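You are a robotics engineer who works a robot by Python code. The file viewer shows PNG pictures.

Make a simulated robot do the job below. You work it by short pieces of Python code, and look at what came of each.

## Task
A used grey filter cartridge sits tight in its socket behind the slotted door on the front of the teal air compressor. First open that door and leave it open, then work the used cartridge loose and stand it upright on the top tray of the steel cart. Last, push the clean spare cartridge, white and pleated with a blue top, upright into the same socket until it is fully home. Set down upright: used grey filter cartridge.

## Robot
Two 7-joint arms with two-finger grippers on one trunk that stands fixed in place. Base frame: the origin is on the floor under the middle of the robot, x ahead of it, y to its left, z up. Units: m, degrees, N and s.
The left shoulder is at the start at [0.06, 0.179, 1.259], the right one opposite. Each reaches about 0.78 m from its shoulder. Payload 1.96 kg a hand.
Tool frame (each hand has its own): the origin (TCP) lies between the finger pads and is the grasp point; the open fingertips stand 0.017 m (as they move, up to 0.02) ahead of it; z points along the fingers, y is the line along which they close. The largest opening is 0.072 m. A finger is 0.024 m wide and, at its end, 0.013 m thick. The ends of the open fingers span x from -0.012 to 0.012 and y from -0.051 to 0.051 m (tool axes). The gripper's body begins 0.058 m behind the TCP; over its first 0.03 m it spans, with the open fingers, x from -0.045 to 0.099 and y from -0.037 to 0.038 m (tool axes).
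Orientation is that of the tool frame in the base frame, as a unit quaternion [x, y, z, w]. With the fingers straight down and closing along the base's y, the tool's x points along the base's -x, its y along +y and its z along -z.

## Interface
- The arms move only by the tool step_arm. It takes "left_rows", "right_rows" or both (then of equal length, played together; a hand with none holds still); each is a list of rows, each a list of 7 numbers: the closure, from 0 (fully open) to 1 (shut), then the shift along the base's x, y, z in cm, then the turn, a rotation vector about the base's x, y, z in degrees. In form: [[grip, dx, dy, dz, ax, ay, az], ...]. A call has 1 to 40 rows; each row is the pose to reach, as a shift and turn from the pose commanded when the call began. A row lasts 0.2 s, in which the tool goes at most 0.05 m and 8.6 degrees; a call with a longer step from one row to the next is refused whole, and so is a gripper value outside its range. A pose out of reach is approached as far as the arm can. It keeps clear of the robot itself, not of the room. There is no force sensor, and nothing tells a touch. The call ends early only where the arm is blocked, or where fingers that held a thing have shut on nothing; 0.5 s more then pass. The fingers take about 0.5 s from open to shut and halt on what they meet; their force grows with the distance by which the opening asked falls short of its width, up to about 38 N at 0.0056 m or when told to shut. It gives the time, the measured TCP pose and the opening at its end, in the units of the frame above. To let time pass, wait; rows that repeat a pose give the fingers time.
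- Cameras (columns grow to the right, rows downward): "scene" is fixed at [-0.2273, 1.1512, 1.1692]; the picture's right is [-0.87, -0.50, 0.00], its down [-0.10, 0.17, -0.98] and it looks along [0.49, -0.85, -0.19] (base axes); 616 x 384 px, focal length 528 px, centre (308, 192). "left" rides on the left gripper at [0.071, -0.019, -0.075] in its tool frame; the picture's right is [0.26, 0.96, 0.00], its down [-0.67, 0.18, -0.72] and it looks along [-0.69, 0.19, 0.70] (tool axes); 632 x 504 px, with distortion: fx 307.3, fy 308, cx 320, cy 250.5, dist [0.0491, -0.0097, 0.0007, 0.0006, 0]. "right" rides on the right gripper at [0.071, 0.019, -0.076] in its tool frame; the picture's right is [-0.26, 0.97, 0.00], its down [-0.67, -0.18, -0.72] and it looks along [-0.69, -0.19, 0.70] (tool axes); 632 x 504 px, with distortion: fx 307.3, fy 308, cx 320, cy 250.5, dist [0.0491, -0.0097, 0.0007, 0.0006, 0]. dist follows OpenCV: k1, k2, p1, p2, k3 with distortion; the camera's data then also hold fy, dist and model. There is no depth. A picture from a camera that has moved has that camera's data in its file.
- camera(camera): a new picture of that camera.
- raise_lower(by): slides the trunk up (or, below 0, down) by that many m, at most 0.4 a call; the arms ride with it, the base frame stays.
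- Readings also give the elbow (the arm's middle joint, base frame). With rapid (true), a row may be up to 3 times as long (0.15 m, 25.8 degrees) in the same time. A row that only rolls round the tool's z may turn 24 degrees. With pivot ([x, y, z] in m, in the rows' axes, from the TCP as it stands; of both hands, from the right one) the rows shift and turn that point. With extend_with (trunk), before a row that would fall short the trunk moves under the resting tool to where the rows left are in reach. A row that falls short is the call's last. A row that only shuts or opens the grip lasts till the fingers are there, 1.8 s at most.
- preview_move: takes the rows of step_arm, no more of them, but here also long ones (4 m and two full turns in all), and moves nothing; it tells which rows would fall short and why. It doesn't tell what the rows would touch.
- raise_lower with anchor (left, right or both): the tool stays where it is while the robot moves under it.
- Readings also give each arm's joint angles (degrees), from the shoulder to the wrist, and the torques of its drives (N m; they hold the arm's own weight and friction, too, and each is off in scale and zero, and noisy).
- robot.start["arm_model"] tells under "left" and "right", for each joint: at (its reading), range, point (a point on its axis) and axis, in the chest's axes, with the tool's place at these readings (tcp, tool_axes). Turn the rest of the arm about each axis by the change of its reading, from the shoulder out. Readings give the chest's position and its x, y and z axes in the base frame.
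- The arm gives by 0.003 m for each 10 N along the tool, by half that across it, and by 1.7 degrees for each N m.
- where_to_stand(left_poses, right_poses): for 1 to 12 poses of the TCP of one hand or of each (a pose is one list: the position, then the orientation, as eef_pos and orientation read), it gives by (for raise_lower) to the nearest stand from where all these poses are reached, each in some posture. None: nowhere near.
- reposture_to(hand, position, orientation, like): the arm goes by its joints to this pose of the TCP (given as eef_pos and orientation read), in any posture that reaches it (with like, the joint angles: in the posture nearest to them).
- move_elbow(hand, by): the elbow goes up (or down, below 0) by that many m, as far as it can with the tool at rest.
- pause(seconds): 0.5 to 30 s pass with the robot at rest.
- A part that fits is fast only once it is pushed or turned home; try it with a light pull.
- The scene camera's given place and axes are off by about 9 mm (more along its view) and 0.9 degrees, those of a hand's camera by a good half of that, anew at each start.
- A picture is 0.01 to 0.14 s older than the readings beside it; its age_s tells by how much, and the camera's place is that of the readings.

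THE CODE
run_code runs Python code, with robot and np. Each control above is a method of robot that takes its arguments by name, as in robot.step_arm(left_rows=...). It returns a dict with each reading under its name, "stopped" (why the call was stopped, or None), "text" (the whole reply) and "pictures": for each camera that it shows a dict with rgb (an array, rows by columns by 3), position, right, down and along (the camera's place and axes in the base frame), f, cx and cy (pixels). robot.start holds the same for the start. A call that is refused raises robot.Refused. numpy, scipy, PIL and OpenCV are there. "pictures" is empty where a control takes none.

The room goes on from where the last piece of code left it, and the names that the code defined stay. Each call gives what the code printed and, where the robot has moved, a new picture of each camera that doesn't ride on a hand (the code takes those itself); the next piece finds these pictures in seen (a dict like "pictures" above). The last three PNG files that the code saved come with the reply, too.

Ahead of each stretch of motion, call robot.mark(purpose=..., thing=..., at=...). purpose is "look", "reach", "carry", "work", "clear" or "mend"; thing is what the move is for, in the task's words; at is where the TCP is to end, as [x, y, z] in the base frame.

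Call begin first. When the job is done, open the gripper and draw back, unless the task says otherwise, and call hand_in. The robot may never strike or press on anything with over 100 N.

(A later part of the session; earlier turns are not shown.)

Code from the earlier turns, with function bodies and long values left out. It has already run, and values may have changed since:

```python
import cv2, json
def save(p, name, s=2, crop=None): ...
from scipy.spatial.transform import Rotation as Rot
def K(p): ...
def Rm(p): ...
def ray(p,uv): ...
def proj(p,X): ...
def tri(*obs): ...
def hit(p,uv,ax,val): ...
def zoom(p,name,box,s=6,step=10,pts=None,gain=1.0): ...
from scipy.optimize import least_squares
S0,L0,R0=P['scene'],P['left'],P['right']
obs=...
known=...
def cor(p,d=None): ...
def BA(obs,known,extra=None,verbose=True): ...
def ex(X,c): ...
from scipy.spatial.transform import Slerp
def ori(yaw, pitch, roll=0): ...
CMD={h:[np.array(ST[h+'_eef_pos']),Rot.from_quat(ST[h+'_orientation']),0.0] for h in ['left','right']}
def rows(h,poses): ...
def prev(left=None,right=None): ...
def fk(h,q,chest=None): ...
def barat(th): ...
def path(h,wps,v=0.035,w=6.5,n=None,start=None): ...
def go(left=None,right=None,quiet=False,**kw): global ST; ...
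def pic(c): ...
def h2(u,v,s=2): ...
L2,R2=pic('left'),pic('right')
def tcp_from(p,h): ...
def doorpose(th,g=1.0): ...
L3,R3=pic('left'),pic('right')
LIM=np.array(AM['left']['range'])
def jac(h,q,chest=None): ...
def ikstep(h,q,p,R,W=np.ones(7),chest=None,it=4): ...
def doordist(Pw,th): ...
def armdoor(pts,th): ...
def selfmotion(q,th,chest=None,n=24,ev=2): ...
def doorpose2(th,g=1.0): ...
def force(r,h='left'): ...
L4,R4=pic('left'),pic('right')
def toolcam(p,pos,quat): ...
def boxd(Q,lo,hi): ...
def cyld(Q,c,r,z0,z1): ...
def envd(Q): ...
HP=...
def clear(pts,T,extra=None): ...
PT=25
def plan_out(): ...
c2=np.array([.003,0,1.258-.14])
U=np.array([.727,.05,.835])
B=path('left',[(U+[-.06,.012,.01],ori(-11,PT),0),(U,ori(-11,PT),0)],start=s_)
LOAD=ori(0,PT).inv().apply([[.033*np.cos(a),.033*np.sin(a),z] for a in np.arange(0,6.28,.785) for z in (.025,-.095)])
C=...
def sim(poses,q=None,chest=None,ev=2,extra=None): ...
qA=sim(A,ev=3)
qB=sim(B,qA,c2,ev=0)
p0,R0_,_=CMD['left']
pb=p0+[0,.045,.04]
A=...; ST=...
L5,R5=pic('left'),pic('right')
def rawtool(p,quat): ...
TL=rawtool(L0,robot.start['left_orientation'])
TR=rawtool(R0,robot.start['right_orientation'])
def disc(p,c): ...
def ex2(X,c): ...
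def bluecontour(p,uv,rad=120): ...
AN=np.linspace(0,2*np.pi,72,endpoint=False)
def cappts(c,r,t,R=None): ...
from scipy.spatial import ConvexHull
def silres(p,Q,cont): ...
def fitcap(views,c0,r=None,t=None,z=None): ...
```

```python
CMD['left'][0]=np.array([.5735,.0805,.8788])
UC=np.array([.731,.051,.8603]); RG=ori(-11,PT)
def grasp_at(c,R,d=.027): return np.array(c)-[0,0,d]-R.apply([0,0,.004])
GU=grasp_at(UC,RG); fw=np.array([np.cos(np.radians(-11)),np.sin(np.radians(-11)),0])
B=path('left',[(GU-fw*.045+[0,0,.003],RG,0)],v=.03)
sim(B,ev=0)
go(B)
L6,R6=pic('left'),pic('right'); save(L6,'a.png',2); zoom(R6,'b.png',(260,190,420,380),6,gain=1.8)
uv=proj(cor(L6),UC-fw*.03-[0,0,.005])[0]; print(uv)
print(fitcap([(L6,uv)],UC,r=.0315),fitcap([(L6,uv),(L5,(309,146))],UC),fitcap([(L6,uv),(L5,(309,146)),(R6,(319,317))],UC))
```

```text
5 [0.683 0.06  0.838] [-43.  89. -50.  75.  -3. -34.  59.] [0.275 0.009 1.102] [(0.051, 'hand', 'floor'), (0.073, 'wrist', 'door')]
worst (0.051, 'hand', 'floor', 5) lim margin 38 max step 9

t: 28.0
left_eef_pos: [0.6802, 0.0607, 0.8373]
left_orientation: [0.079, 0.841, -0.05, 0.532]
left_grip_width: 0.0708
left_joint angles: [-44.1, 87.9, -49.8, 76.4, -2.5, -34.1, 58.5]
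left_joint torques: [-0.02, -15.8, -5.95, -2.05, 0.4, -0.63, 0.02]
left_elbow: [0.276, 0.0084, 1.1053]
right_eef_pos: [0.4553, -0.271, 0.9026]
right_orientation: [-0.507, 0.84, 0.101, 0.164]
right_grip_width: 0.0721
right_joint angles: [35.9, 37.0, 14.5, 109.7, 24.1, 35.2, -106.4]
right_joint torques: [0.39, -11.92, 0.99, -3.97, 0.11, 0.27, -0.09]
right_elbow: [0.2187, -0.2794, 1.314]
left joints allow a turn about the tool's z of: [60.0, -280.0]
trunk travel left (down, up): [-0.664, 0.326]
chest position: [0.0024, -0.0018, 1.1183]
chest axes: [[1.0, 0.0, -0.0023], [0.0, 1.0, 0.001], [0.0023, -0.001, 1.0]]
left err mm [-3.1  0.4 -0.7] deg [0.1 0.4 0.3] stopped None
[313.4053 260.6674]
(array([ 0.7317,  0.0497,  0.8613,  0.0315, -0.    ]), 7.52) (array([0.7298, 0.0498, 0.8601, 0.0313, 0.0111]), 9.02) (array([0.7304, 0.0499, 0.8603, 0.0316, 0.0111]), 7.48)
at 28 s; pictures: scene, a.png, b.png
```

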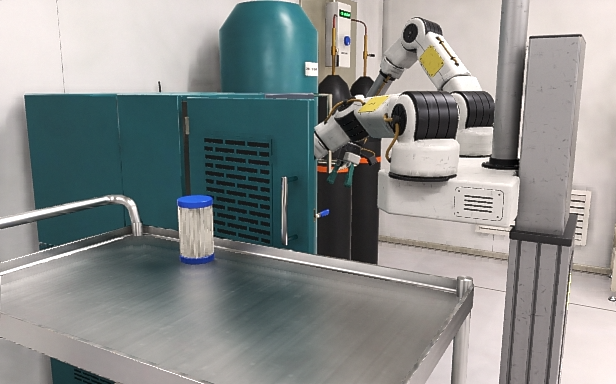

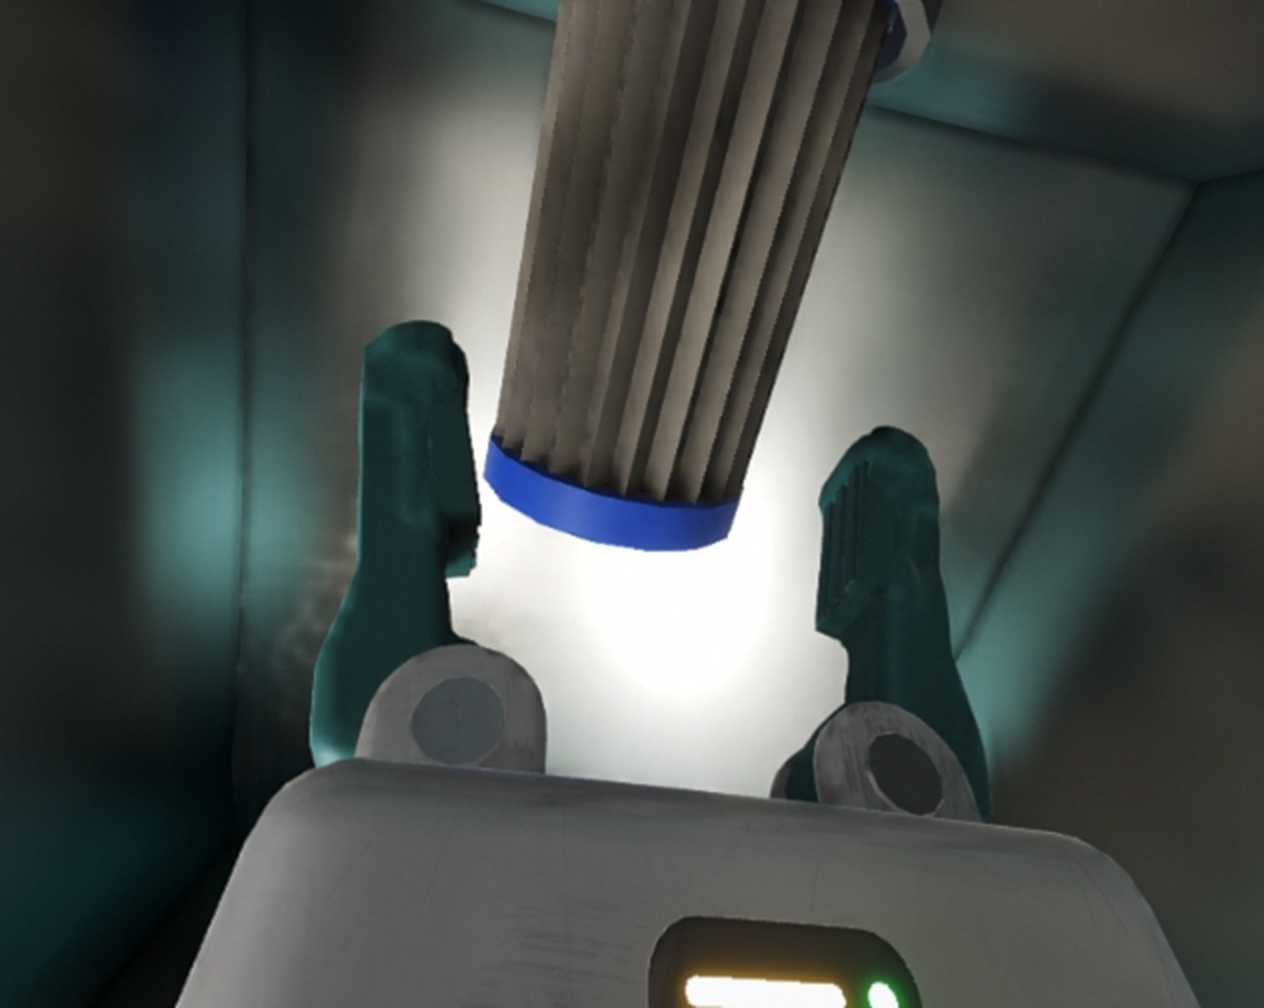

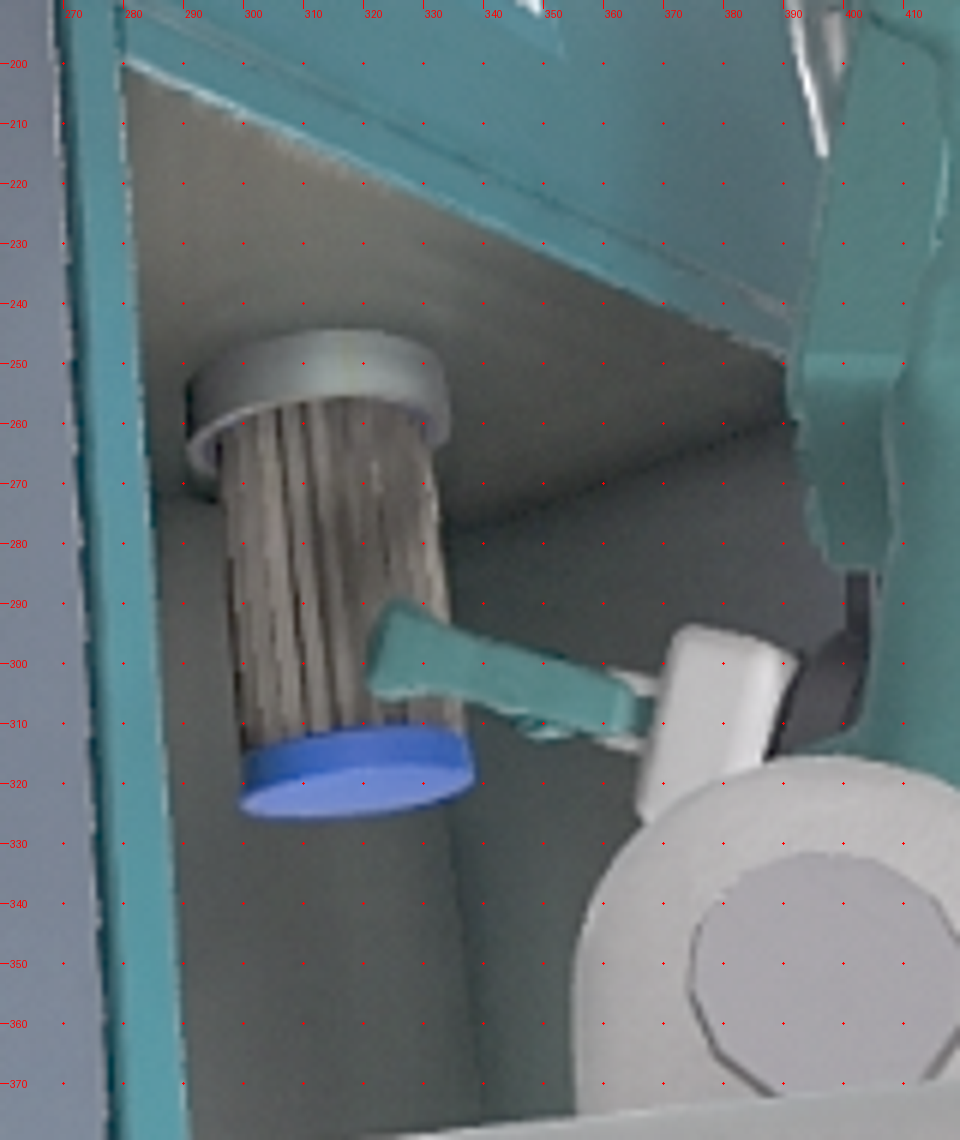

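```python
_bc=bluecontour
def bluecontour(p,uv):
    c=_bc(p,uv); h=ConvexHull(c); d=(c@h.equations[:,:2].T+h.equations[:,2]).max(1); return c[d>-.5]
def astool(p): q=dict(TL); q['rgb']=p['rgb']; return q
def fit_tool(p,uv,Rt,c0=(0,0,.03),r=.0315,t=.011):
    q=cor(astool(p)); cont=bluecontour(p,uv)
    s=least_squares(lambda x: silres(q,cappts(x,r,t,Rt.inv()),cont),c0,loss='soft_l1',f_scale=.5,x_scale=.001)
    return s.x,round(float(np.sqrt(np.mean(s.fun**2))),2)
print(fitcap([(L6,uv)],UC,r=.0315),fitcap([(L6,uv),(L5,(309,146))],UC),fitcap([(L6,uv),(L5,(309,146)),(R6,(319,317))],UC))
Rt=Rot.from_quat(ST['left_orientation'])
ct,e=fit_tool(L6,uv,Rt,(-.04,0,.035)); off=Rt.apply(ct); print(ct,e,off,'cmd+off',CMD['left'][0]+off,'meas+off',ST['left_eef_pos']+off)
```

```text
(array([0.7278, 0.05  , 0.8594, 0.0315, 0.0071]), 0.56) (array([0.7293, 0.05  , 0.86  , 0.0316, 0.0111]), 0.43) (array([0.73  , 0.05  , 0.8602, 0.0318, 0.011 ]), 0.95)
[-0.0404 -0.0011  0.035 ] 0.61 [ 0.0479 -0.0102  0.0215] cmd+off [0.7312 0.05   0.8595] meas+off [0.7281 0.0505 0.8588]
at 28 s; pictures: none, as the robot has not moved
```

```python
UC=np.array([.730,.050,.860]); GU=grasp_at([.7315,.050,.860],RG)
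B=path('left',[(GU,RG,0)],n=4)+[(GU,RG,1.0)]
go(B)
def show(tag=''):
    global Lk,Rk
    Lk,Rk=pic('left'),pic('right'); save(Lk,'a.png',1.5); zoom(Rk,'b.png',(260,210,400,380),6,gain=1.8)
show(); L7,R7=Lk,Rk; ST7=ST
```

```text
t: 29.9
left_eef_pos: [0.728, 0.0518, 0.8331]
left_orientation: [0.076, 0.841, -0.049, 0.534]
left_grip_width: 0.0708
left_joint angles: [-34.9, 92.4, -48.4, 56.6, -6.1, -24.2, 59.4]
left_joint torques: [0.29, -17.27, -4.8, -2.79, 0.22, -0.5, 0.04]
left_elbow: [0.2945, 0.0438, 1.0845]
right_eef_pos: [0.4553, -0.271, 0.9024]
right_orientation: [-0.507, 0.84, 0.102, 0.164]
right_grip_width: 0.0721
right_joint angles: [35.9, 37.1, 14.5, 109.7, 24.1, 35.2, -106.4]
right_joint torques: [0.23, -12.57, 0.74, -3.97, 0.18, 0.23, -0.11]
right_elbow: [0.2164, -0.2817, 1.3136]
left joints allow a turn about the tool's z of: [80.0, -280.0]
trunk travel left (down, up): [-0.664, 0.326]
chest position: [0.0024, -0.0019, 1.1183]
chest axes: [[1.0, 0.0, -0.0023], [0.0, 1.0, 0.001], [0.0023, -0.001, 1.0]]
left err mm [ 0.1  1.1 -1.6] deg [-0.   0.2  0.6] stopped None
at 30 s; pictures: scene, a.png, b.png
```

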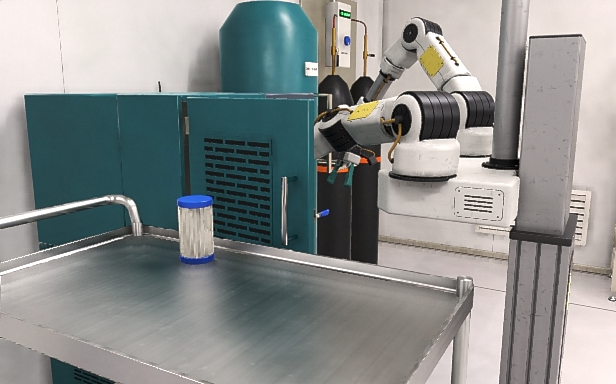

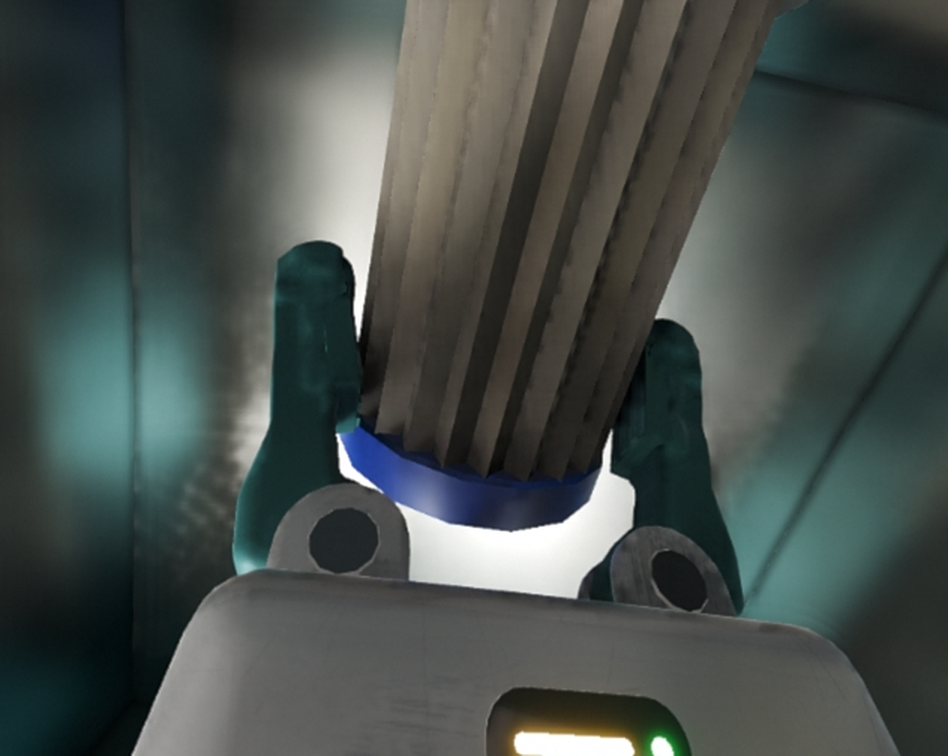

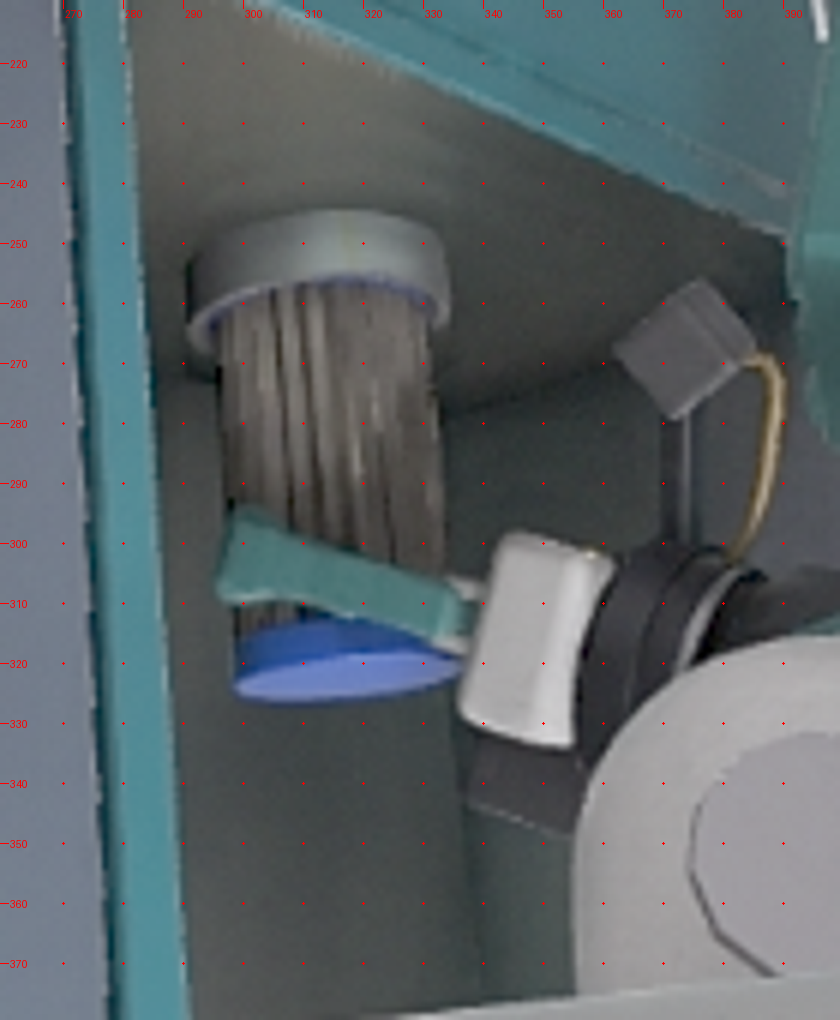

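```python
G1=GU-fw*.0015
BASE=np.array([.730,.050,.75])
def wig(tw,rk,dz,rk2=0):
    Rw=Rot.from_rotvec(fw*np.radians(rk)+np.cross([0,0,1],fw)*np.radians(rk2))*Rot.from_euler('z',tw,degrees=True)
    return (BASE+Rw.apply(G1-BASE)+[0,0,dz],Rw*RG,1.0)
tw=[5,10,7,0,-7,-10,-5,0]
W=[wig(t,t*.15,.006*min(1,(i+1)/6)) for i,t in enumerate(tw)]
sim(W,ev=0)
robot.mark(purpose='work',thing='used grey filter cartridge',at=(G1+[0,0,.04]).tolist())
go(W); show(); L8,R8=Lk,Rk
```

```text
7 [0.726 0.051 0.841] [-34.  90. -46.  58.  -7. -25.  57.] [0.298 0.046 1.093] [(0.037, 'hand', 'floor'), (0.078, 'wrist', 'door')]
worst (0.031, 'hand', 'floor', 0) lim margin 53 max step 13

t: 32.0
left_eef_pos: [0.7251, 0.051, 0.8392]
left_orientation: [0.078, 0.841, -0.049, 0.532]
left_grip_width: 0.0704
left_joint angles: [-34.9, 90.0, -46.3, 59.0, -6.8, -24.9, 57.1]
left_joint torques: [-0.23, -19.23, -5.57, -3.47, 0.34, -0.89, 0.02]
left_elbow: [0.296, 0.0449, 1.0934]
right_eef_pos: [0.4556, -0.2708, 0.9024]
right_orientation: [-0.507, 0.84, 0.102, 0.164]
right_grip_width: 0.0721
right_joint angles: [35.9, 36.8, 14.5, 109.8, 24.1, 35.4, -106.3]
right_joint torques: [0.37, -12.03, 0.89, -3.81, 0.1, 0.19, -0.14]
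right_elbow: [0.2172, -0.2837, 1.3143]
left joints allow a turn about the tool's z of: [90.0, -280.0]
trunk travel left (down, up): [-0.664, 0.326]
chest position: [0.0027, -0.0003, 1.1176]
chest axes: [[1.0, 0.0001, -0.0028], [-0.0001, 1.0, 0.0009], [0.0028, -0.0009, 1.0]]
left err mm [-1.4  0.  -1.5] deg [0.1 0.4 0.4] stopped None
at 32 s; pictures: scene, a.png, b.png
```

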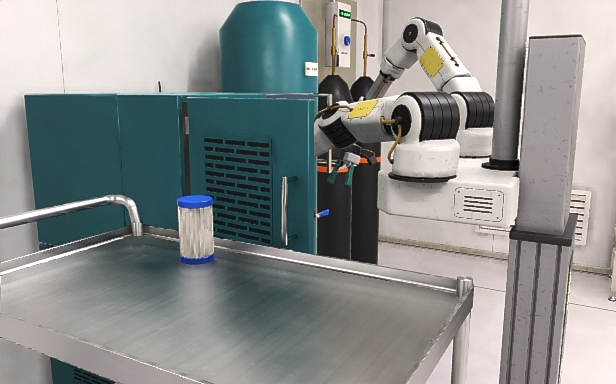

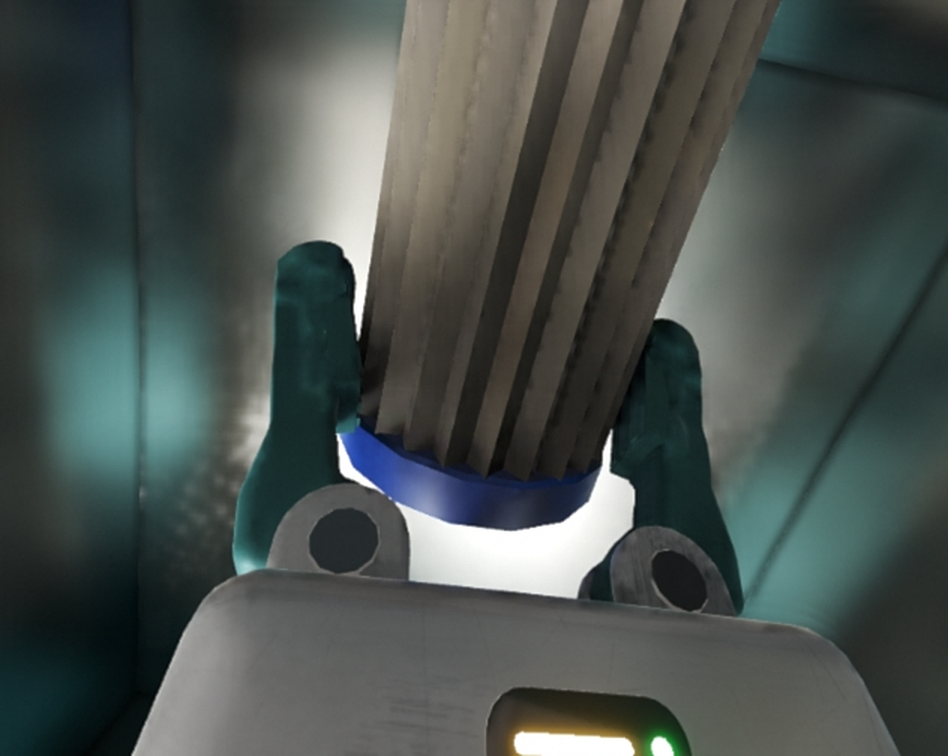

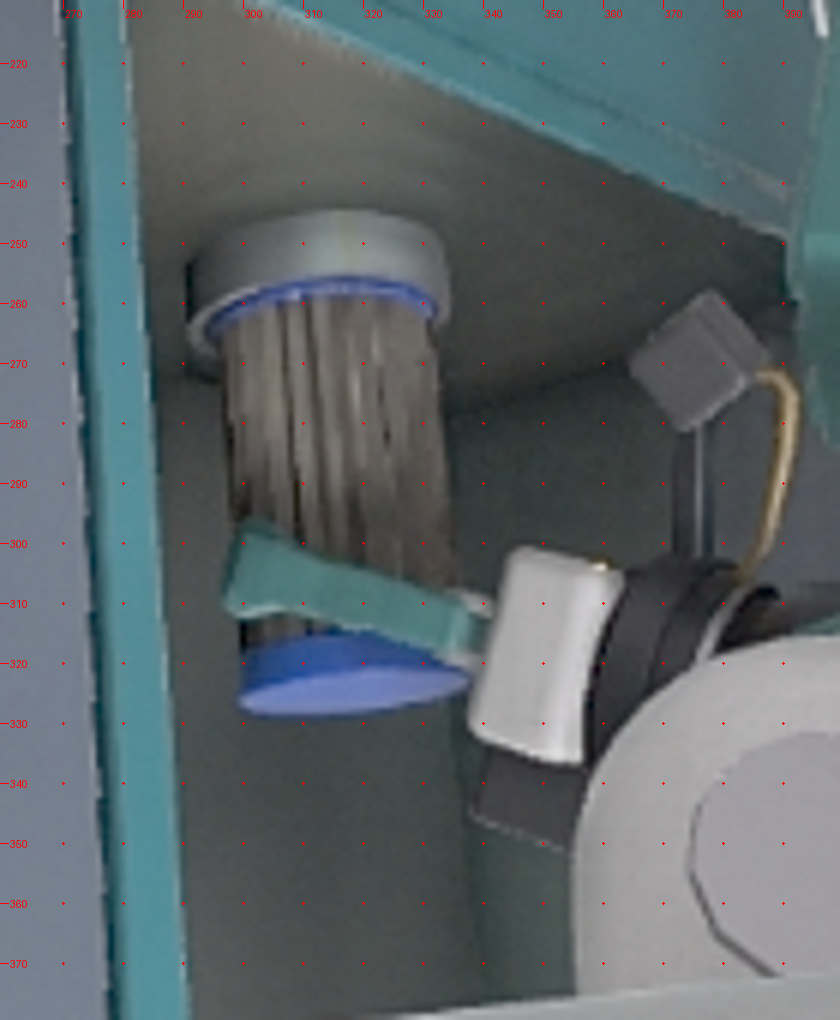

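```python
W=[wig(t,t*.1,dz) for t,dz in [(5,.008),(8,.011),(2,.014),(-5,.017),(-6,.021),(-2,.027),(0,.036),(0,.042)]]
go(W); show(); L9,R9=Lk,Rk
```

```text
t: 34.1
left_eef_pos: [0.7251, 0.051, 0.8742]
left_orientation: [0.078, 0.84, -0.05, 0.535]
left_grip_width: 0.0704
left_joint angles: [-35.1, 82.5, -43.2, 64.9, -11.7, -25.5, 56.0]
left_joint torques: [-0.03, -18.31, -5.45, -4.02, 0.35, -0.89, 0.02]
left_elbow: [0.2941, 0.0415, 1.1268]
right_eef_pos: [0.4555, -0.271, 0.9023]
right_orientation: [-0.507, 0.84, 0.102, 0.164]
right_grip_width: 0.0721
right_joint angles: [35.9, 36.8, 14.5, 109.8, 24.1, 35.4, -106.3]
right_joint torques: [0.17, -12.64, 0.73, -3.85, 0.14, 0.21, -0.13]
right_elbow: [0.2172, -0.2837, 1.3143]
left joints allow a turn about the tool's z of: [110.0, -290.0]
trunk travel left (down, up): [-0.664, 0.326]
chest position: [0.0026, -0.0004, 1.1176]
chest axes: [[1.0, 0.0, -0.0027], [0.0, 1.0, 0.001], [0.0027, -0.001, 1.0]]
left err mm [-1.4  0.  -2.5] deg [-0.   0.   0.4] stopped None
at 34 s; pictures: scene, a.png, b.png
```

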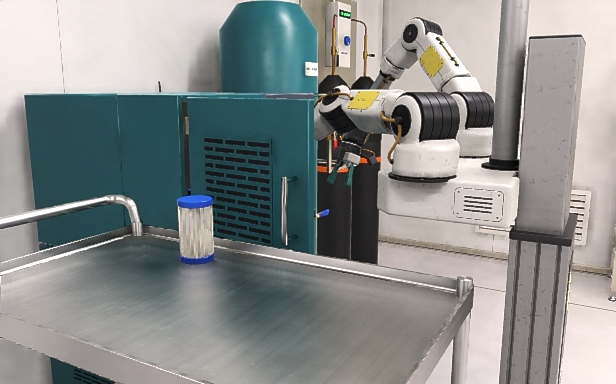

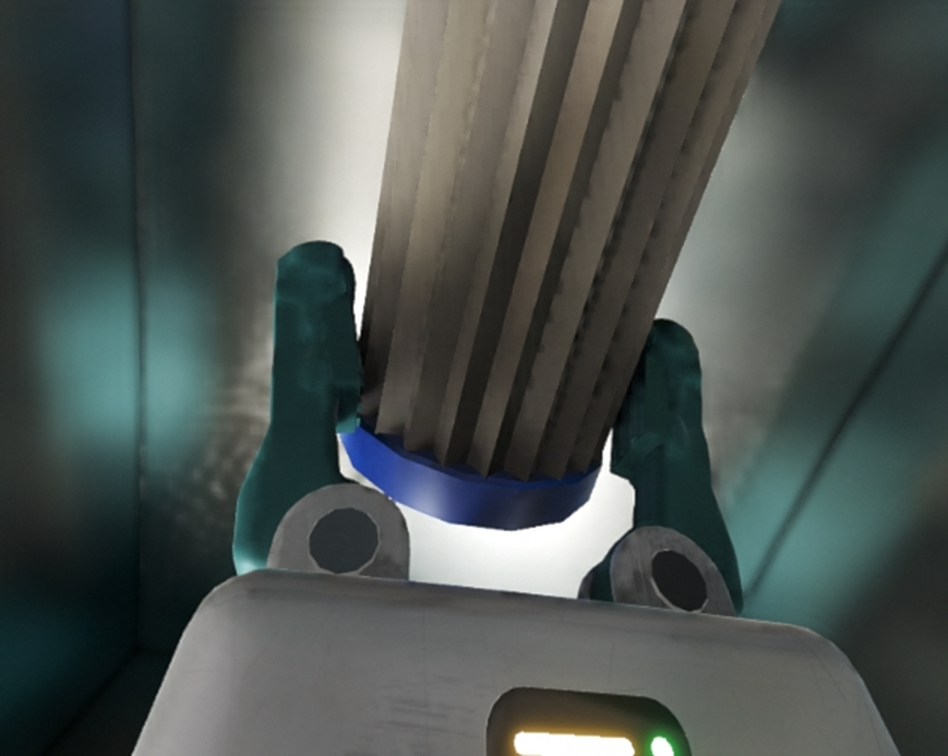

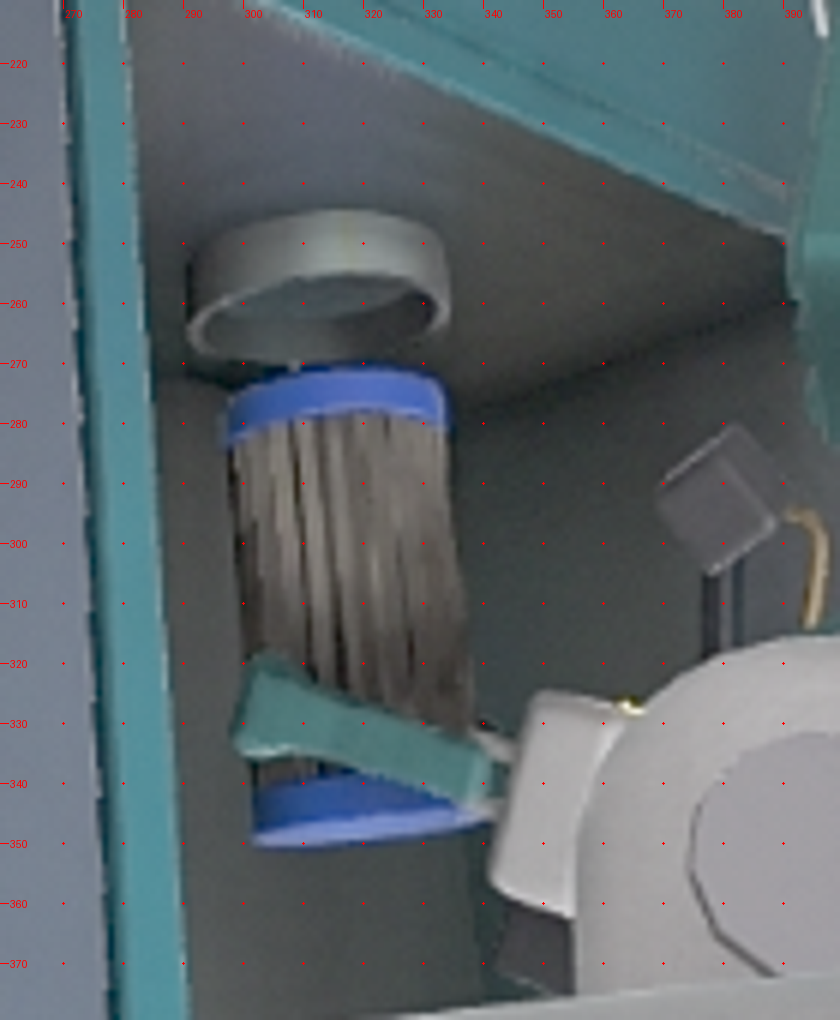

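```python
def fit_xy_fixed(p,uv,c0,r=.0318,t=.011):
    q=cor(p); cont=bluecontour(p,uv); v=np.array(c0)-q['position']; v[2]=0; v/=np.linalg.norm(v); sd=np.cross([0,0,1],v)
    s=least_squares(lambda x: silres(q,cappts(np.array(c0)+sd*x[0]+[0,0,x[1]],r,t),cont)-x[2],[0,0,0.],loss='soft_l1',f_scale=.3,x_scale=[.001,.001,.5])
    return (np.array(c0)+sd*s.x[0]+[0,0,s.x[1]]).round(4),round(s.x[2],2),round(float(np.sqrt(np.mean(s.fun**2))),2)
print('seated',fit_xy_fixed(R5,(319,314),UC),fit_xy_fixed(R6,(319,314),UC))
print('now top',fit_xy_fixed(R9,(312,343),[.729,.05,.9]),'bottom cap top',fit_xy_fixed(R9,(316,275),[.729,.05,.79]))
Rt=Rot.from_quat(ST['left_orientation'])
ct,e=fit_tool(L9,(335,335),Rt,(-.025,0,-.008)); print(ct,e,Rt.apply(ct),ST['left_eef_pos']+Rt.apply(ct))
print('spare top',fitcap([(L0,(377,185))],[.4255,.411,.968],r=.0315,t=.011), fitcap([(L0,(377,185)),(S0,(194,202))],[.4255,.411,.968],t=.011))
print('spare scene',fit_xy_fixed(S0,(194,204),[.4265,.4096,.969]),fit_xy_fixed(S0,(196,261),[.4265,.4096,.86]))
LOAD=ori(0,PT).inv().apply([[.004+.033*np.cos(a),.033*np.sin(a),z] for a in np.arange(0,6.28,.785) for z in (.027,-.095)])
SPC=np.array([.4265,.4096,.969])
for up in (.2,.26,.31):
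    print('======',up)
    c3=np.array(ST['chest position'])+[0,0,up]
    C1=path('left',[([.67,.061,.895],RG,1),([.555,.085,.94],RG,1)],v=.035); q=sim(C1,ev=0,extra=LOAD)
    D=np.array([.42,.535,.943])
    C2=path('left',[([.53,.115,1.255],ori(-8,PT),1),([.51,.20,1.285],ori(0,PT),1),([.485,.34,1.28],ori(10,PT),1),([.445,.48,1.17],ori(22,PT),1),(D+[0,0,.06],ori(25,PT),1),(D,ori(25,PT),1)],start=(C1[-1][0]+[0,0,up],RG,1),v=.04); q=sim(C2,q,c3,ev=0,extra=LOAD)
    RS=ori(8,PT); GS=grasp_at(SPC,RS)
    E=path('left',[(D+[-.06,-.028,.015],ori(25,PT),0),(GS+[-.07,-.01,.012],RS,0),(GS,RS,0)],start=C2[-1]); q=sim(E,q,c3,ev=0)
    F=path('left',[(GS+[0.003,0,.08],RS,1),([.46,.385,1.22],RS,1),([.485,.32,1.282],ori(5,PT),1),([.51,.19,1.285],ori(-3,PT),1),([.53,.11,1.25],ori(-9,PT),1),([.555,.085,.94+up],RG,1)],start=E[-1],v=.04); q=sim(F,q,c3,ev=0,extra=LOAD)
    G_=path('left',[([.67,.061,.895],RG,1),(G1+[0,0,.04],RG,1),(G1,RG,1)],start=(np.array([.555,.085,.94]),RG,1)); q=sim(G_,q,None,ev=0,extra=LOAD)
```

```text
seated (array([0.7284, 0.0514, 0.8621]), np.float64(0.14), 0.4) (array([0.7279, 0.0519, 0.8623]), np.float64(0.22), 0.43)
now top (array([0.7322, 0.0472, 0.904 ]), np.float64(-0.13), 1.19) bottom cap top (array([0.7253, 0.0532, 0.7923]), np.float64(-1.49), 0.36)
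[-0.0244  0.     -0.0077] 3.44 [ 0.0033 -0.0006  0.0254] [0.7284 0.0504 0.8996]
spare top (array([0.4271, 0.4088, 0.9734, 0.0315, 0.011 ]), 0.43) (array([0.4292, 0.41  , 0.9698, 0.0321, 0.011 ]), 0.45)
spare scene (array([0.4271, 0.4101, 0.9698]), np.float64(0.29), 0.17) (array([0.4269, 0.41  , 0.8615]), np.float64(0.11), 0.51)
====== 0.2
7 [0.555 0.085 0.94 ] [-59.  58. -51. 122.  -8. -49.  49.] [ 0.209 -0.015  1.242] [(0.062, 'wrist', 'door'), (0.067, 'fore', 'door')]
worst (0.047, 'load', 'floor', 0) lim margin 25 max step 10

21 [0.42  0.535 0.943] [ 18.  93. -37.  91.  -8. -70.  40.] [0.309 0.28  1.275] [(0.0, 'load', 'tray'), (0.026, 'hand', 'tray')]
worst (0.0, 'load', 'tray', 21) lim margin 10 max step 10

9 [0.423 0.409 0.944] [  6.  91. -33. 105. -11. -84.  32.] [0.327 0.223 1.283] [(-0.006, 'elb', 'door'), (0.0, 'fore', 'door')]
worst (-0.01, 'elb', 'door', 6) lim margin 18 max step 6

19 [0.555 0.085 1.14 ] [-62.  62. -55. 122.  -9. -50.  54.] [ 0.202 -0.028  1.428] [(0.039, 'load', 'ceil'), (0.044, 'hand', 'ceil')]
worst (0.004, 'elb', 'door', 0) lim margin 10 max step 13

8 [0.726 0.051 0.835] [-35.  92. -48.  57.  -6. -25.  59.] [0.297 0.046 1.084] [(0.002, 'load', 'floor'), (0.031, 'hand', 'floor')]
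worst (0.002, 'load', 'floor', 8) lim margin 28 max step 14

====== 0.26
7 [0.555 0.085 0.94 ] [-59.  58. -51. 122.  -8. -49.  49.] [ 0.209 -0.015  1.242] [(0.062, 'wrist', 'door'), (0.067, 'fore', 'door')]
worst (0.047, 'load', 'floor', 0) lim margin 25 max step 10

20 [0.42  0.535 0.943] [ 19. 106. -38.  77.  -1. -67.  40.] [0.292 0.279 1.277] [(0.0, 'load', 'tray'), (0.026, 'hand', 'tray')]
worst (0.0, 'load', 'tray', 20) lim margin 9 max step 8

9 [0.423 0.409 0.944] [  5. 104. -33.  92.  -4. -82.  34.] [0.313 0.219 1.284] [(-0.01, 'elb', 'door'), (-0.004, 'fore', 'door')]
worst (-0.015, 'elb', 'door', 6) lim margin 21 max step 7

18 [0.555 0.085 1.2  ] [-61.  61. -53. 122.  -9. -50.  52.] [ 0.204 -0.024  1.493] [(0.049, 'load', 'ceil'), (0.058, 'hand', 'ceil')]
worst (0.0, 'elb', 'door', 0) lim margin 9 max step 9

8 [0.726 0.051 0.835] [-34.  92. -47.  57.  -6. -25.  57.] [0.298 0.047 1.086] [(0.002, 'load', 'floor'), (0.031, 'hand', 'floor')]
worst (0.002, 'load', 'floor', 8) lim margin 28 max step 14

====== 0.31
7 [0.555 0.085 0.94 ] [-59.  58. -51. 122.  -8. -49.  49.] [ 0.209 -0.015  1.242] [(0.062, 'wrist', 'door'), (0.067, 'fore', 'door')]
worst (0.047, 'load', 'floor', 0) lim margin 25 max step 10

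19 [0.42  0.535 0.943] [ 21. 118. -41.  61.   5. -61.  40.] [0.264 0.281 1.279] [(0.0, 'load', 'tray'), (0.026, 'hand', 'tray')]
worst (0.0, 'load', 'tray', 19) lim margin 11 max step 10

9 [0.423 0.409 0.944] [  5. 115. -35.  79.   2. -78.  35.] [0.29  0.217 1.287] [(-0.009, 'elb', 'door'), (-0.008, 'fore', 'door')]
worst (-0.016, 'fore', 'door', 6) lim margin 25 max step 8

17 [0.555 0.085 1.25 ] [-60.  60. -53. 122.  -9. -49.  51.] [ 0.206 -0.021  1.546] [(0.039, 'load', 'ceil'), (0.09, 'hand', 'ceil')]
worst (-0.003, 'fore', 'door', 0) lim margin 11 max step 9

8 [0.726 0.051 0.835] [-34.  91. -46.  57.  -6. -25.  56.] [0.299 0.048 1.088] [(0.002, 'load', 'floor'), (0.031, 'hand', 'floor')]
worst (0.002, 'load', 'floor', 8) lim margin 28 max step 14
at 34 s; pictures: none, as the robot has not moved
```

```python
def qsim(poses,q,chest=None,extra=None,skip=('tray','floor')):
    worst=(9,); ml=999; mx=0
    for i,(p,R,g) in enumerate(poses):
        q0=q; pts,T,_=jac('left',q,chest)
        q=ikstep('left',q,(pts[7]+p)/2,Slerp([0,1],Rot.concatenate([T,R]))(.5),chest=chest,it=1)
        q=ikstep('left',q,np.array(p),R,chest=chest,it=3); pts,T,_=jac('left',q,chest)
        ml=min(ml,(q-LIM[:,0]).min(),(LIM[:,1]-q).min()); mx=max(mx,abs(q-q0).max())
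        t=np.linspace(0,1,12)[:,None]; parts={'upper':(pts[1]+(pts[3]-pts[1])*t,.055),'elb':(pts[3]+(pts[4]-pts[3])*t,.055),'fore':(pts[4]+(pts[5]-pts[4])*t,.042),'wrist':(pts[5]+(pts[6]-pts[5])*t*1.4,.047),'hand':(pts[7]+T.apply(HP),0)}
        if extra is not None: parts['load']=(pts[7]+T.apply(extra),0)
        worst=min([worst]+[(round(float(d.min()-r),3),n,k,i) for n,(Q,r) in parts.items() for k,d in envd(Q).items() if k not in skip])
    return q,(worst,round(ml),round(mx))
def elbow_up(q,by,chest=None):
    pts,R,J=jac('left',q,chest);p=pts[7].copy(); z0=pts[3,2]
    for i in range(100):
        pts,T,J=jac('left',q,chest); nv=np.linalg.svd(J)[2][-1]
        if jac('left',q+nv*.2,chest)[0][3,2]<jac('left',q-nv*.2,chest)[0][3,2]: nv=-nv
        q2=ikstep('left',q+nv*2,p,R,chest=chest,it=2); z=jac('left',q2,chest)[0][3,2]
        if z<=pts[3,2] or z>z0+by: break
        q=q2
    return q,pts[3,2]-z0
q1,_=qsim(C1,np.array(ST['left_joint angles']))
for up in (.16,.22):
  c3=np.array(ST['chest position'])+[0,0,up]
  for eb in (0,.2):
    qe,dz=elbow_up(q1,eb) if eb else (q1,0)
    for yD,yS in ((25,8),(0,-10),(-11,-25)):
        C2=path('left',[([.53,.115,1.255],ori(-11+(yD+11)*.1,PT),1),([.51,.20,1.285],ori(-11+(yD+11)*.3,PT),1),([.485,.34,1.28],ori(-11+(yD+11)*.6,PT),1),([.445,.48,1.17],ori(-11+(yD+11)*.9,PT),1),(D+[0,0,.06],ori(yD,PT),1),(D,ori(yD,PT),1)],start=(C1[-1][0]+[0,0,up],RG,1),v=.04); q,a=qsim(C2,qe,c3,extra=LOAD)
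        RS=ori(yS,PT); GS=grasp_at(SPC,RS); hd=lambda y:np.array([np.cos(np.radians(y)),np.sin(np.radians(y)),0])
        E=path('left',[(D-hd(yD)*.068+[0,0,.012],ori(yD,PT),0),(GS-hd(yS)*.068+[0,0,.012],RS,0),(GS,RS,0)],start=C2[-1]); q,b=qsim(E,q,c3); qs=q
        F=path('left',[(GS+[0.003,0,.08],RS,1),([.46,.385,1.22],RS,1),([.485,.32,1.282],ori(yS*.8-2.2,PT),1),([.51,.19,1.285],ori(yS*.4-6.6,PT),1),([.53,.11,1.25],ori(yS*.1-10,PT),1),([.555,.085,.94+up],RG,1)],start=E[-1],v=.04); q,c=qsim(F,q,c3,extra=LOAD)
        q,d=qsim(G_,q,None,extra=LOAD)
        print(up,round(dz,3),yD,yS,a,b,c,d,qs.round(0),q.round(0))
```

```text
0.16 0 25 8 ((0.036, 'load', 'door', 6), -60, 13) ((0.001, 'hand', 'rim', 7), -58, 6) ((0.012, 'hand', 'rim', 0), -55, 16) ((0.064, 'wrist', 'door', 0), 28, 14) [-104.  -76. -156.  113.  -48.  -50.  -23.] [-34.  92. -47.  57.  -6. -25.  58.]
0.16 0 0 -10 ((0.036, 'load', 'door', 6), -65, 16) ((0.035, 'hand', 'rim', 9), -65, 7) ((0.035, 'load', 'rim', 0), -63, 18) ((0.064, 'wrist', 'door', 0), 28, 14) [ -89.  -83. -145.  104.  -91.  -30.   -4.] [-30.  88. -38.  57.  -6. -24.  47.]
0.16 0 -11 -25 ((0.034, 'load', 'door', 6), -68, 21) ((0.052, 'hand', 'rim', 9), -67, 7) ((0.036, 'load', 'rim', 0), -62, 30) ((-0.022, 'elb', 'door', 4), -68, 14) [ -93.  -83. -147.   94. -124.  -37.   23.] [-175.  -86. -150.   56.    4.  -23.  -36.]
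0.16 0.062 25 8 ((0.036, 'load', 'door', 6), 12, 10) ((0.001, 'hand', 'rim', 7), 23, 6) ((0.012, 'hand', 'rim', 0), 12, 12) ((0.049, 'upper', 'door', 6), 28, 14) [ 24.  74. -19. 113. -28. -78.  15.] [-13.  82.  -4.  57.  -1. -23.   5.]
0.16 0.062 0 -10 ((0.036, 'load', 'door', 6), 14, 19) ((0.035, 'hand', 'rim', 9), 33, 7) ((0.035, 'load', 'rim', 0), 14, 20) ((0.043, 'upper', 'door', 6), 28, 14) [ 39.  73. -14. 104. -56. -74.  11.] [-10.  82.   1.  57.  -1. -23.  -0.]
0.16 0.062 -11 -25 ((0.036, 'load', 'door', 6), 14, 21) ((0.052, 'hand', 'rim', 9), 33, 7) ((0.036, 'load', 'rim', 0), 15, 23) ((0.046, 'upper', 'door', 6), 28, 14) [ 42.  75. -15.  94. -75. -75.  16.] [-11.  82.  -1.  57.  -1. -23.   2.]
0.22 0 25 8 ((0.036, 'load', 'door', 4), 9, 9) ((-0.011, 'elb', 'door', 5), 19, 6) ((0.003, 'elb', 'door', 0), 9, 10) ((0.064, 'wrist', 'door', 0), 28, 14) [  6.  96. -33. 101.  -9. -84.  33.] [-34.  92. -47.  57.  -6. -25.  58.]
0.22 0 0 -10 ((0.036, 'load', 'door', 4), 11, 10) ((0.035, 'hand', 'rim', 9), 17, 7) ((0.035, 'load', 'rim', 0), 11, 10) ((0.064, 'wrist', 'door', 0), 28, 14) [ 19.  94. -32.  93. -34. -88.  25.] [-32.  90. -41.  57.  -6. -24.  51.]
0.22 0 -11 -25 ((0.036, 'load', 'door', 4), 12, 10) ((0.052, 'hand', 'rim', 9), 15, 7) ((0.036, 'load', 'rim', 0), 13, 11) ((0.064, 'wrist', 'door', 0), 28, 14) [ 23.  97. -37.  82. -48. -92.  25.] [-33.  91. -45.  57.  -6. -25.  55.]
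0.22 0.062 25 8 ((0.036, 'load', 'door', 4), 9, 8) ((0.001, 'hand', 'rim', 7), 28, 6) ((0.012, 'hand', 'rim', 0), 9, 9) ((0.048, 'upper', 'door', 6), 28, 14) [ 31.  85. -13. 101. -28. -76.  10.] [-12.  82.  -3.  57.  -1. -23.   4.]
0.22 0.062 0 -10 ((0.036, 'load', 'door', 4), 11, 12) ((0.035, 'hand', 'rim', 9), 35, 7) ((0.035, 'load', 'rim', 0), 11, 13) ((0.043, 'upper', 'door', 5), 28, 14) [ 42.  85. -11.  93. -56. -72.   9.] [-10.  82.   1.  57.  -1. -23.  -1.]
0.22 0.062 -11 -25 ((0.036, 'load', 'door', 4), 12, 14) ((0.052, 'hand', 'rim', 9), 35, 7) ((0.036, 'load', 'rim', 0), 13, 17) ((0.046, 'upper', 'door', 6), 28, 14) [ 44.  87. -12.  82. -74. -74.  15.] [-11.  82.  -1.  57.  -1. -23.   2.]
at 34 s; pictures: none, as the robot has not moved
```

```python
UP=.25; yD,yS=-5,-15
D=np.array([.41,.535,.9445]); RD=ori(yD,PT)
robot.mark(purpose='carry',thing='used grey filter cartridge',at=D.tolist())
C1=path('left',[([.67,.061,.895],RG,1),([.555,.085,.94],RG,1)],v=.035)
go(C1,quiet=True); R10=pic('right'); L10=pic('left')
if not ST['stopped']:
    ST=robot.raise_lower(by=UP); print(ST['stopped'],ST['left_eef_pos'],ST['left_joint angles'])
    for h in CMD: CMD[h][0]=CMD[h][0]+[0,0,UP]
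    C2=path('left',[([.535,.115,1.26],ori(-10.5,PT),1),([.515,.20,1.287],ori(-9,PT),1),([.485,.34,1.282],ori(-7.5,PT),1),([.44,.48,1.17],ori(-5.5,PT),1),(D+[0,0,.08],RD,1),(D+[0,0,.02],RD,1)],v=.04)
    q,a=qsim(C2,np.array(ST['left_joint angles']),extra=LOAD); print(q.round(0),a)
    if not ST['stopped'] and a[0][0]>.03 and a[1]>5 and 'every row' in prev(C2)['text']:
        go(C2)
L11=pic('left'); S11=pic('scene'); save(L11,'a.png',1.5); zoom(S11,'b.png',(90,140,290,310),5); zoom(R10,'c.png',(270,220,370,300),9,gain=1.8)
```

```text
left err mm [-0.7  2.4 -1.2] deg [0.  0.  0.3] stopped None
None [0.5552, 0.0858, 1.1867] [-59.9, 59.9, -52.2, 121.8, -7.7, -49.7, 50.3]
[ 34. 104. -42.  67. -36. -83.  38.] ((0.039, 'load', 'door', 6), 12, 9)
every row is in reach
t: 45.1
left_eef_pos: [0.4106, 0.5366, 0.9622]
left_orientation: [0.032, 0.843, -0.02, 0.536]
left_grip_width: 0.0704
left_joint angles: [34.0, 103.9, -42.0, 67.1, -35.7, -82.9, 38.3]
left_joint torques: [-0.17, -16.09, -3.78, -1.86, 0.67, -1.18, 0.03]
left_elbow: [0.2617, 0.3396, 1.2784]
right_eef_pos: [0.4546, -0.2699, 1.1514]
right_orientation: [-0.507, 0.84, 0.101, 0.164]
right_grip_width: 0.0721
right_joint angles: [35.7, 36.9, 14.3, 109.7, 24.3, 35.4, -106.5]
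right_joint torques: [0.29, -12.54, 0.88, -3.9, 0.16, 0.21, -0.1]
right_elbow: [0.2184, -0.2809, 1.565]
left joints allow a turn about the tool's z of: [100.0, -140.0]
trunk travel left (down, up): [-0.914, 0.076]
chest position: [0.0024, 0.0011, 1.3675]
chest axes: [[1.0, 0.0, -0.0019], [0.0, 1.0, -0.0007], [0.0019, 0.0007, 1.0]]
left err mm [ 0.6  1.6 -2.3] deg [0.  0.1 0.7] stopped None
at 45 s; pictures: scene, a.png, b.png, c.png
```

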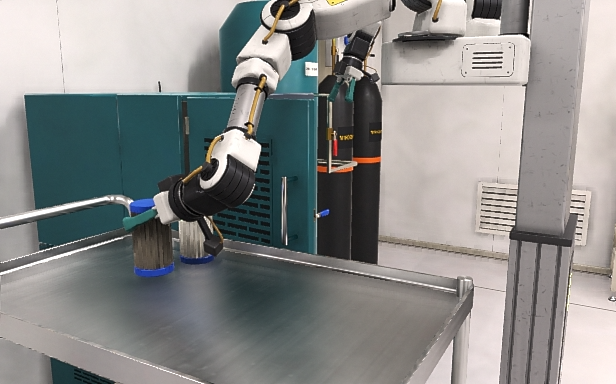

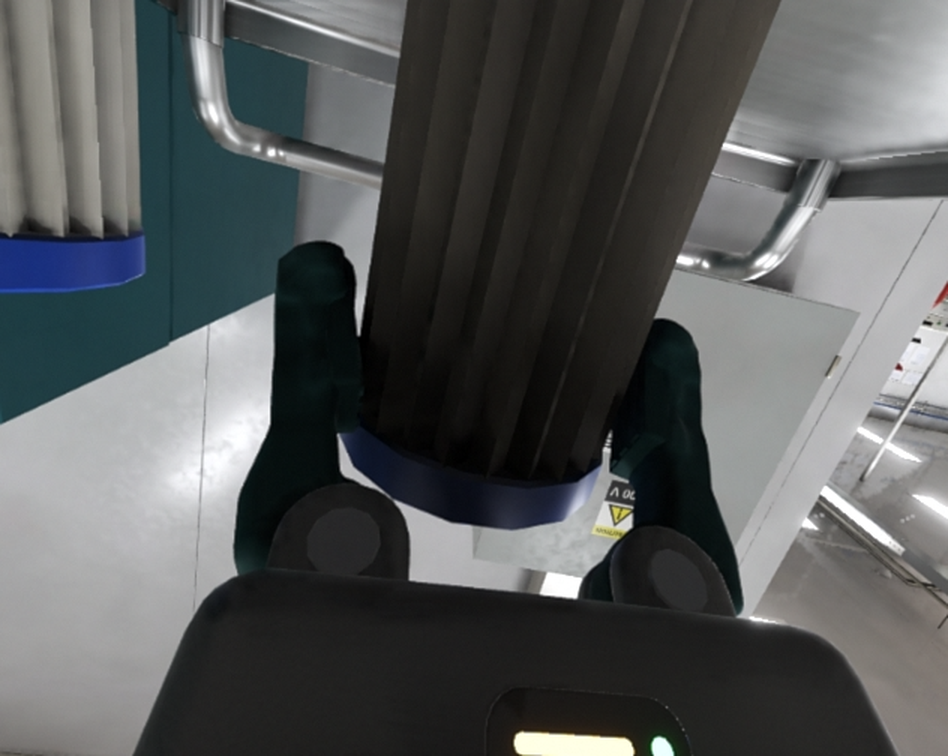

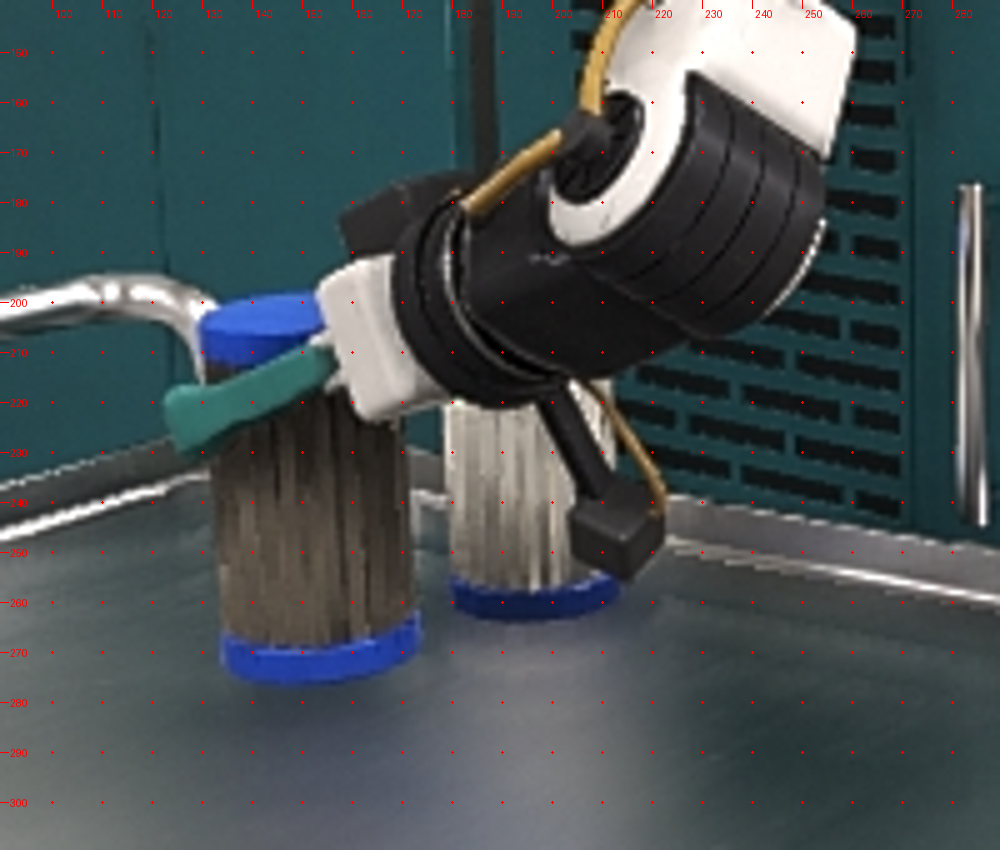

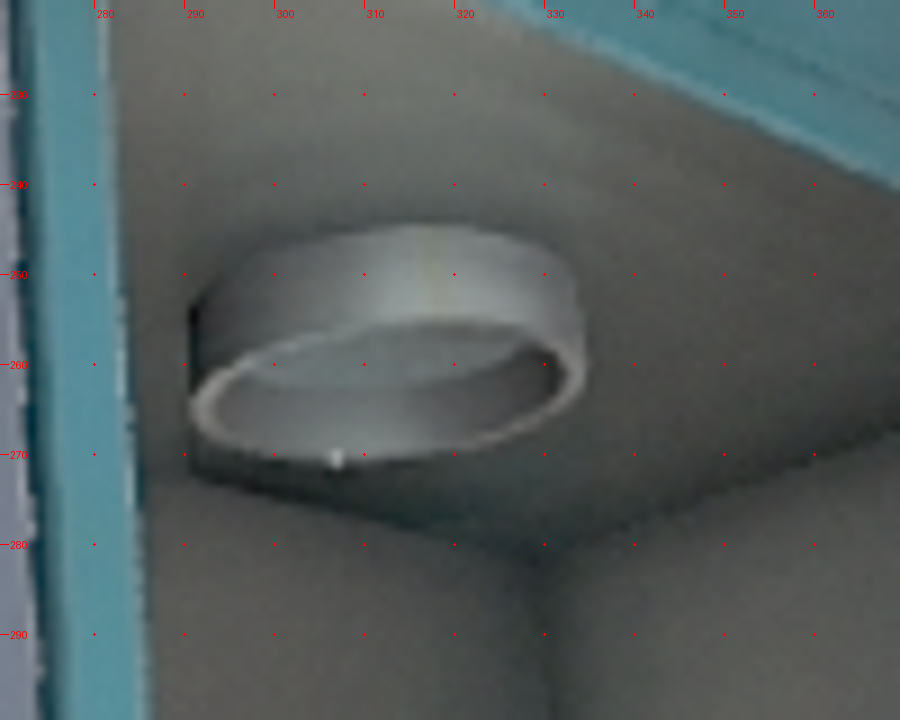

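```python
tc=np.array(ST['left_eef_pos'])+[.0033,0,.0254]
print('used top',tc,'bottom cap top in scene',fit_xy_fixed(S11,(152,272),tc-[0,0,.109]))
print('spare',fitcap([(L0,(377,185)),(L11,(50,175))],SPC,t=.011),fitcap([(L0,(377,185)),(L11,(50,175)),(S0,(194,202))],SPC,t=.011))
zoom(cor(L11),'a.png',(0,120,130,220),7,pts=cappts([.428,.4095,.970],.0318,.011))
```

```text
used top [0.4139 0.5366 0.9876] bottom cap top in scene (array([0.4123, 0.5349, 0.8795]), np.float64(0.06), 0.42)
spare (array([0.4294, 0.4104, 0.9699, 0.0322, 0.011 ]), 7.03) (array([0.4293, 0.4104, 0.9699, 0.0322, 0.011 ]), 5.6)
at 45 s; pictures: a.png
```

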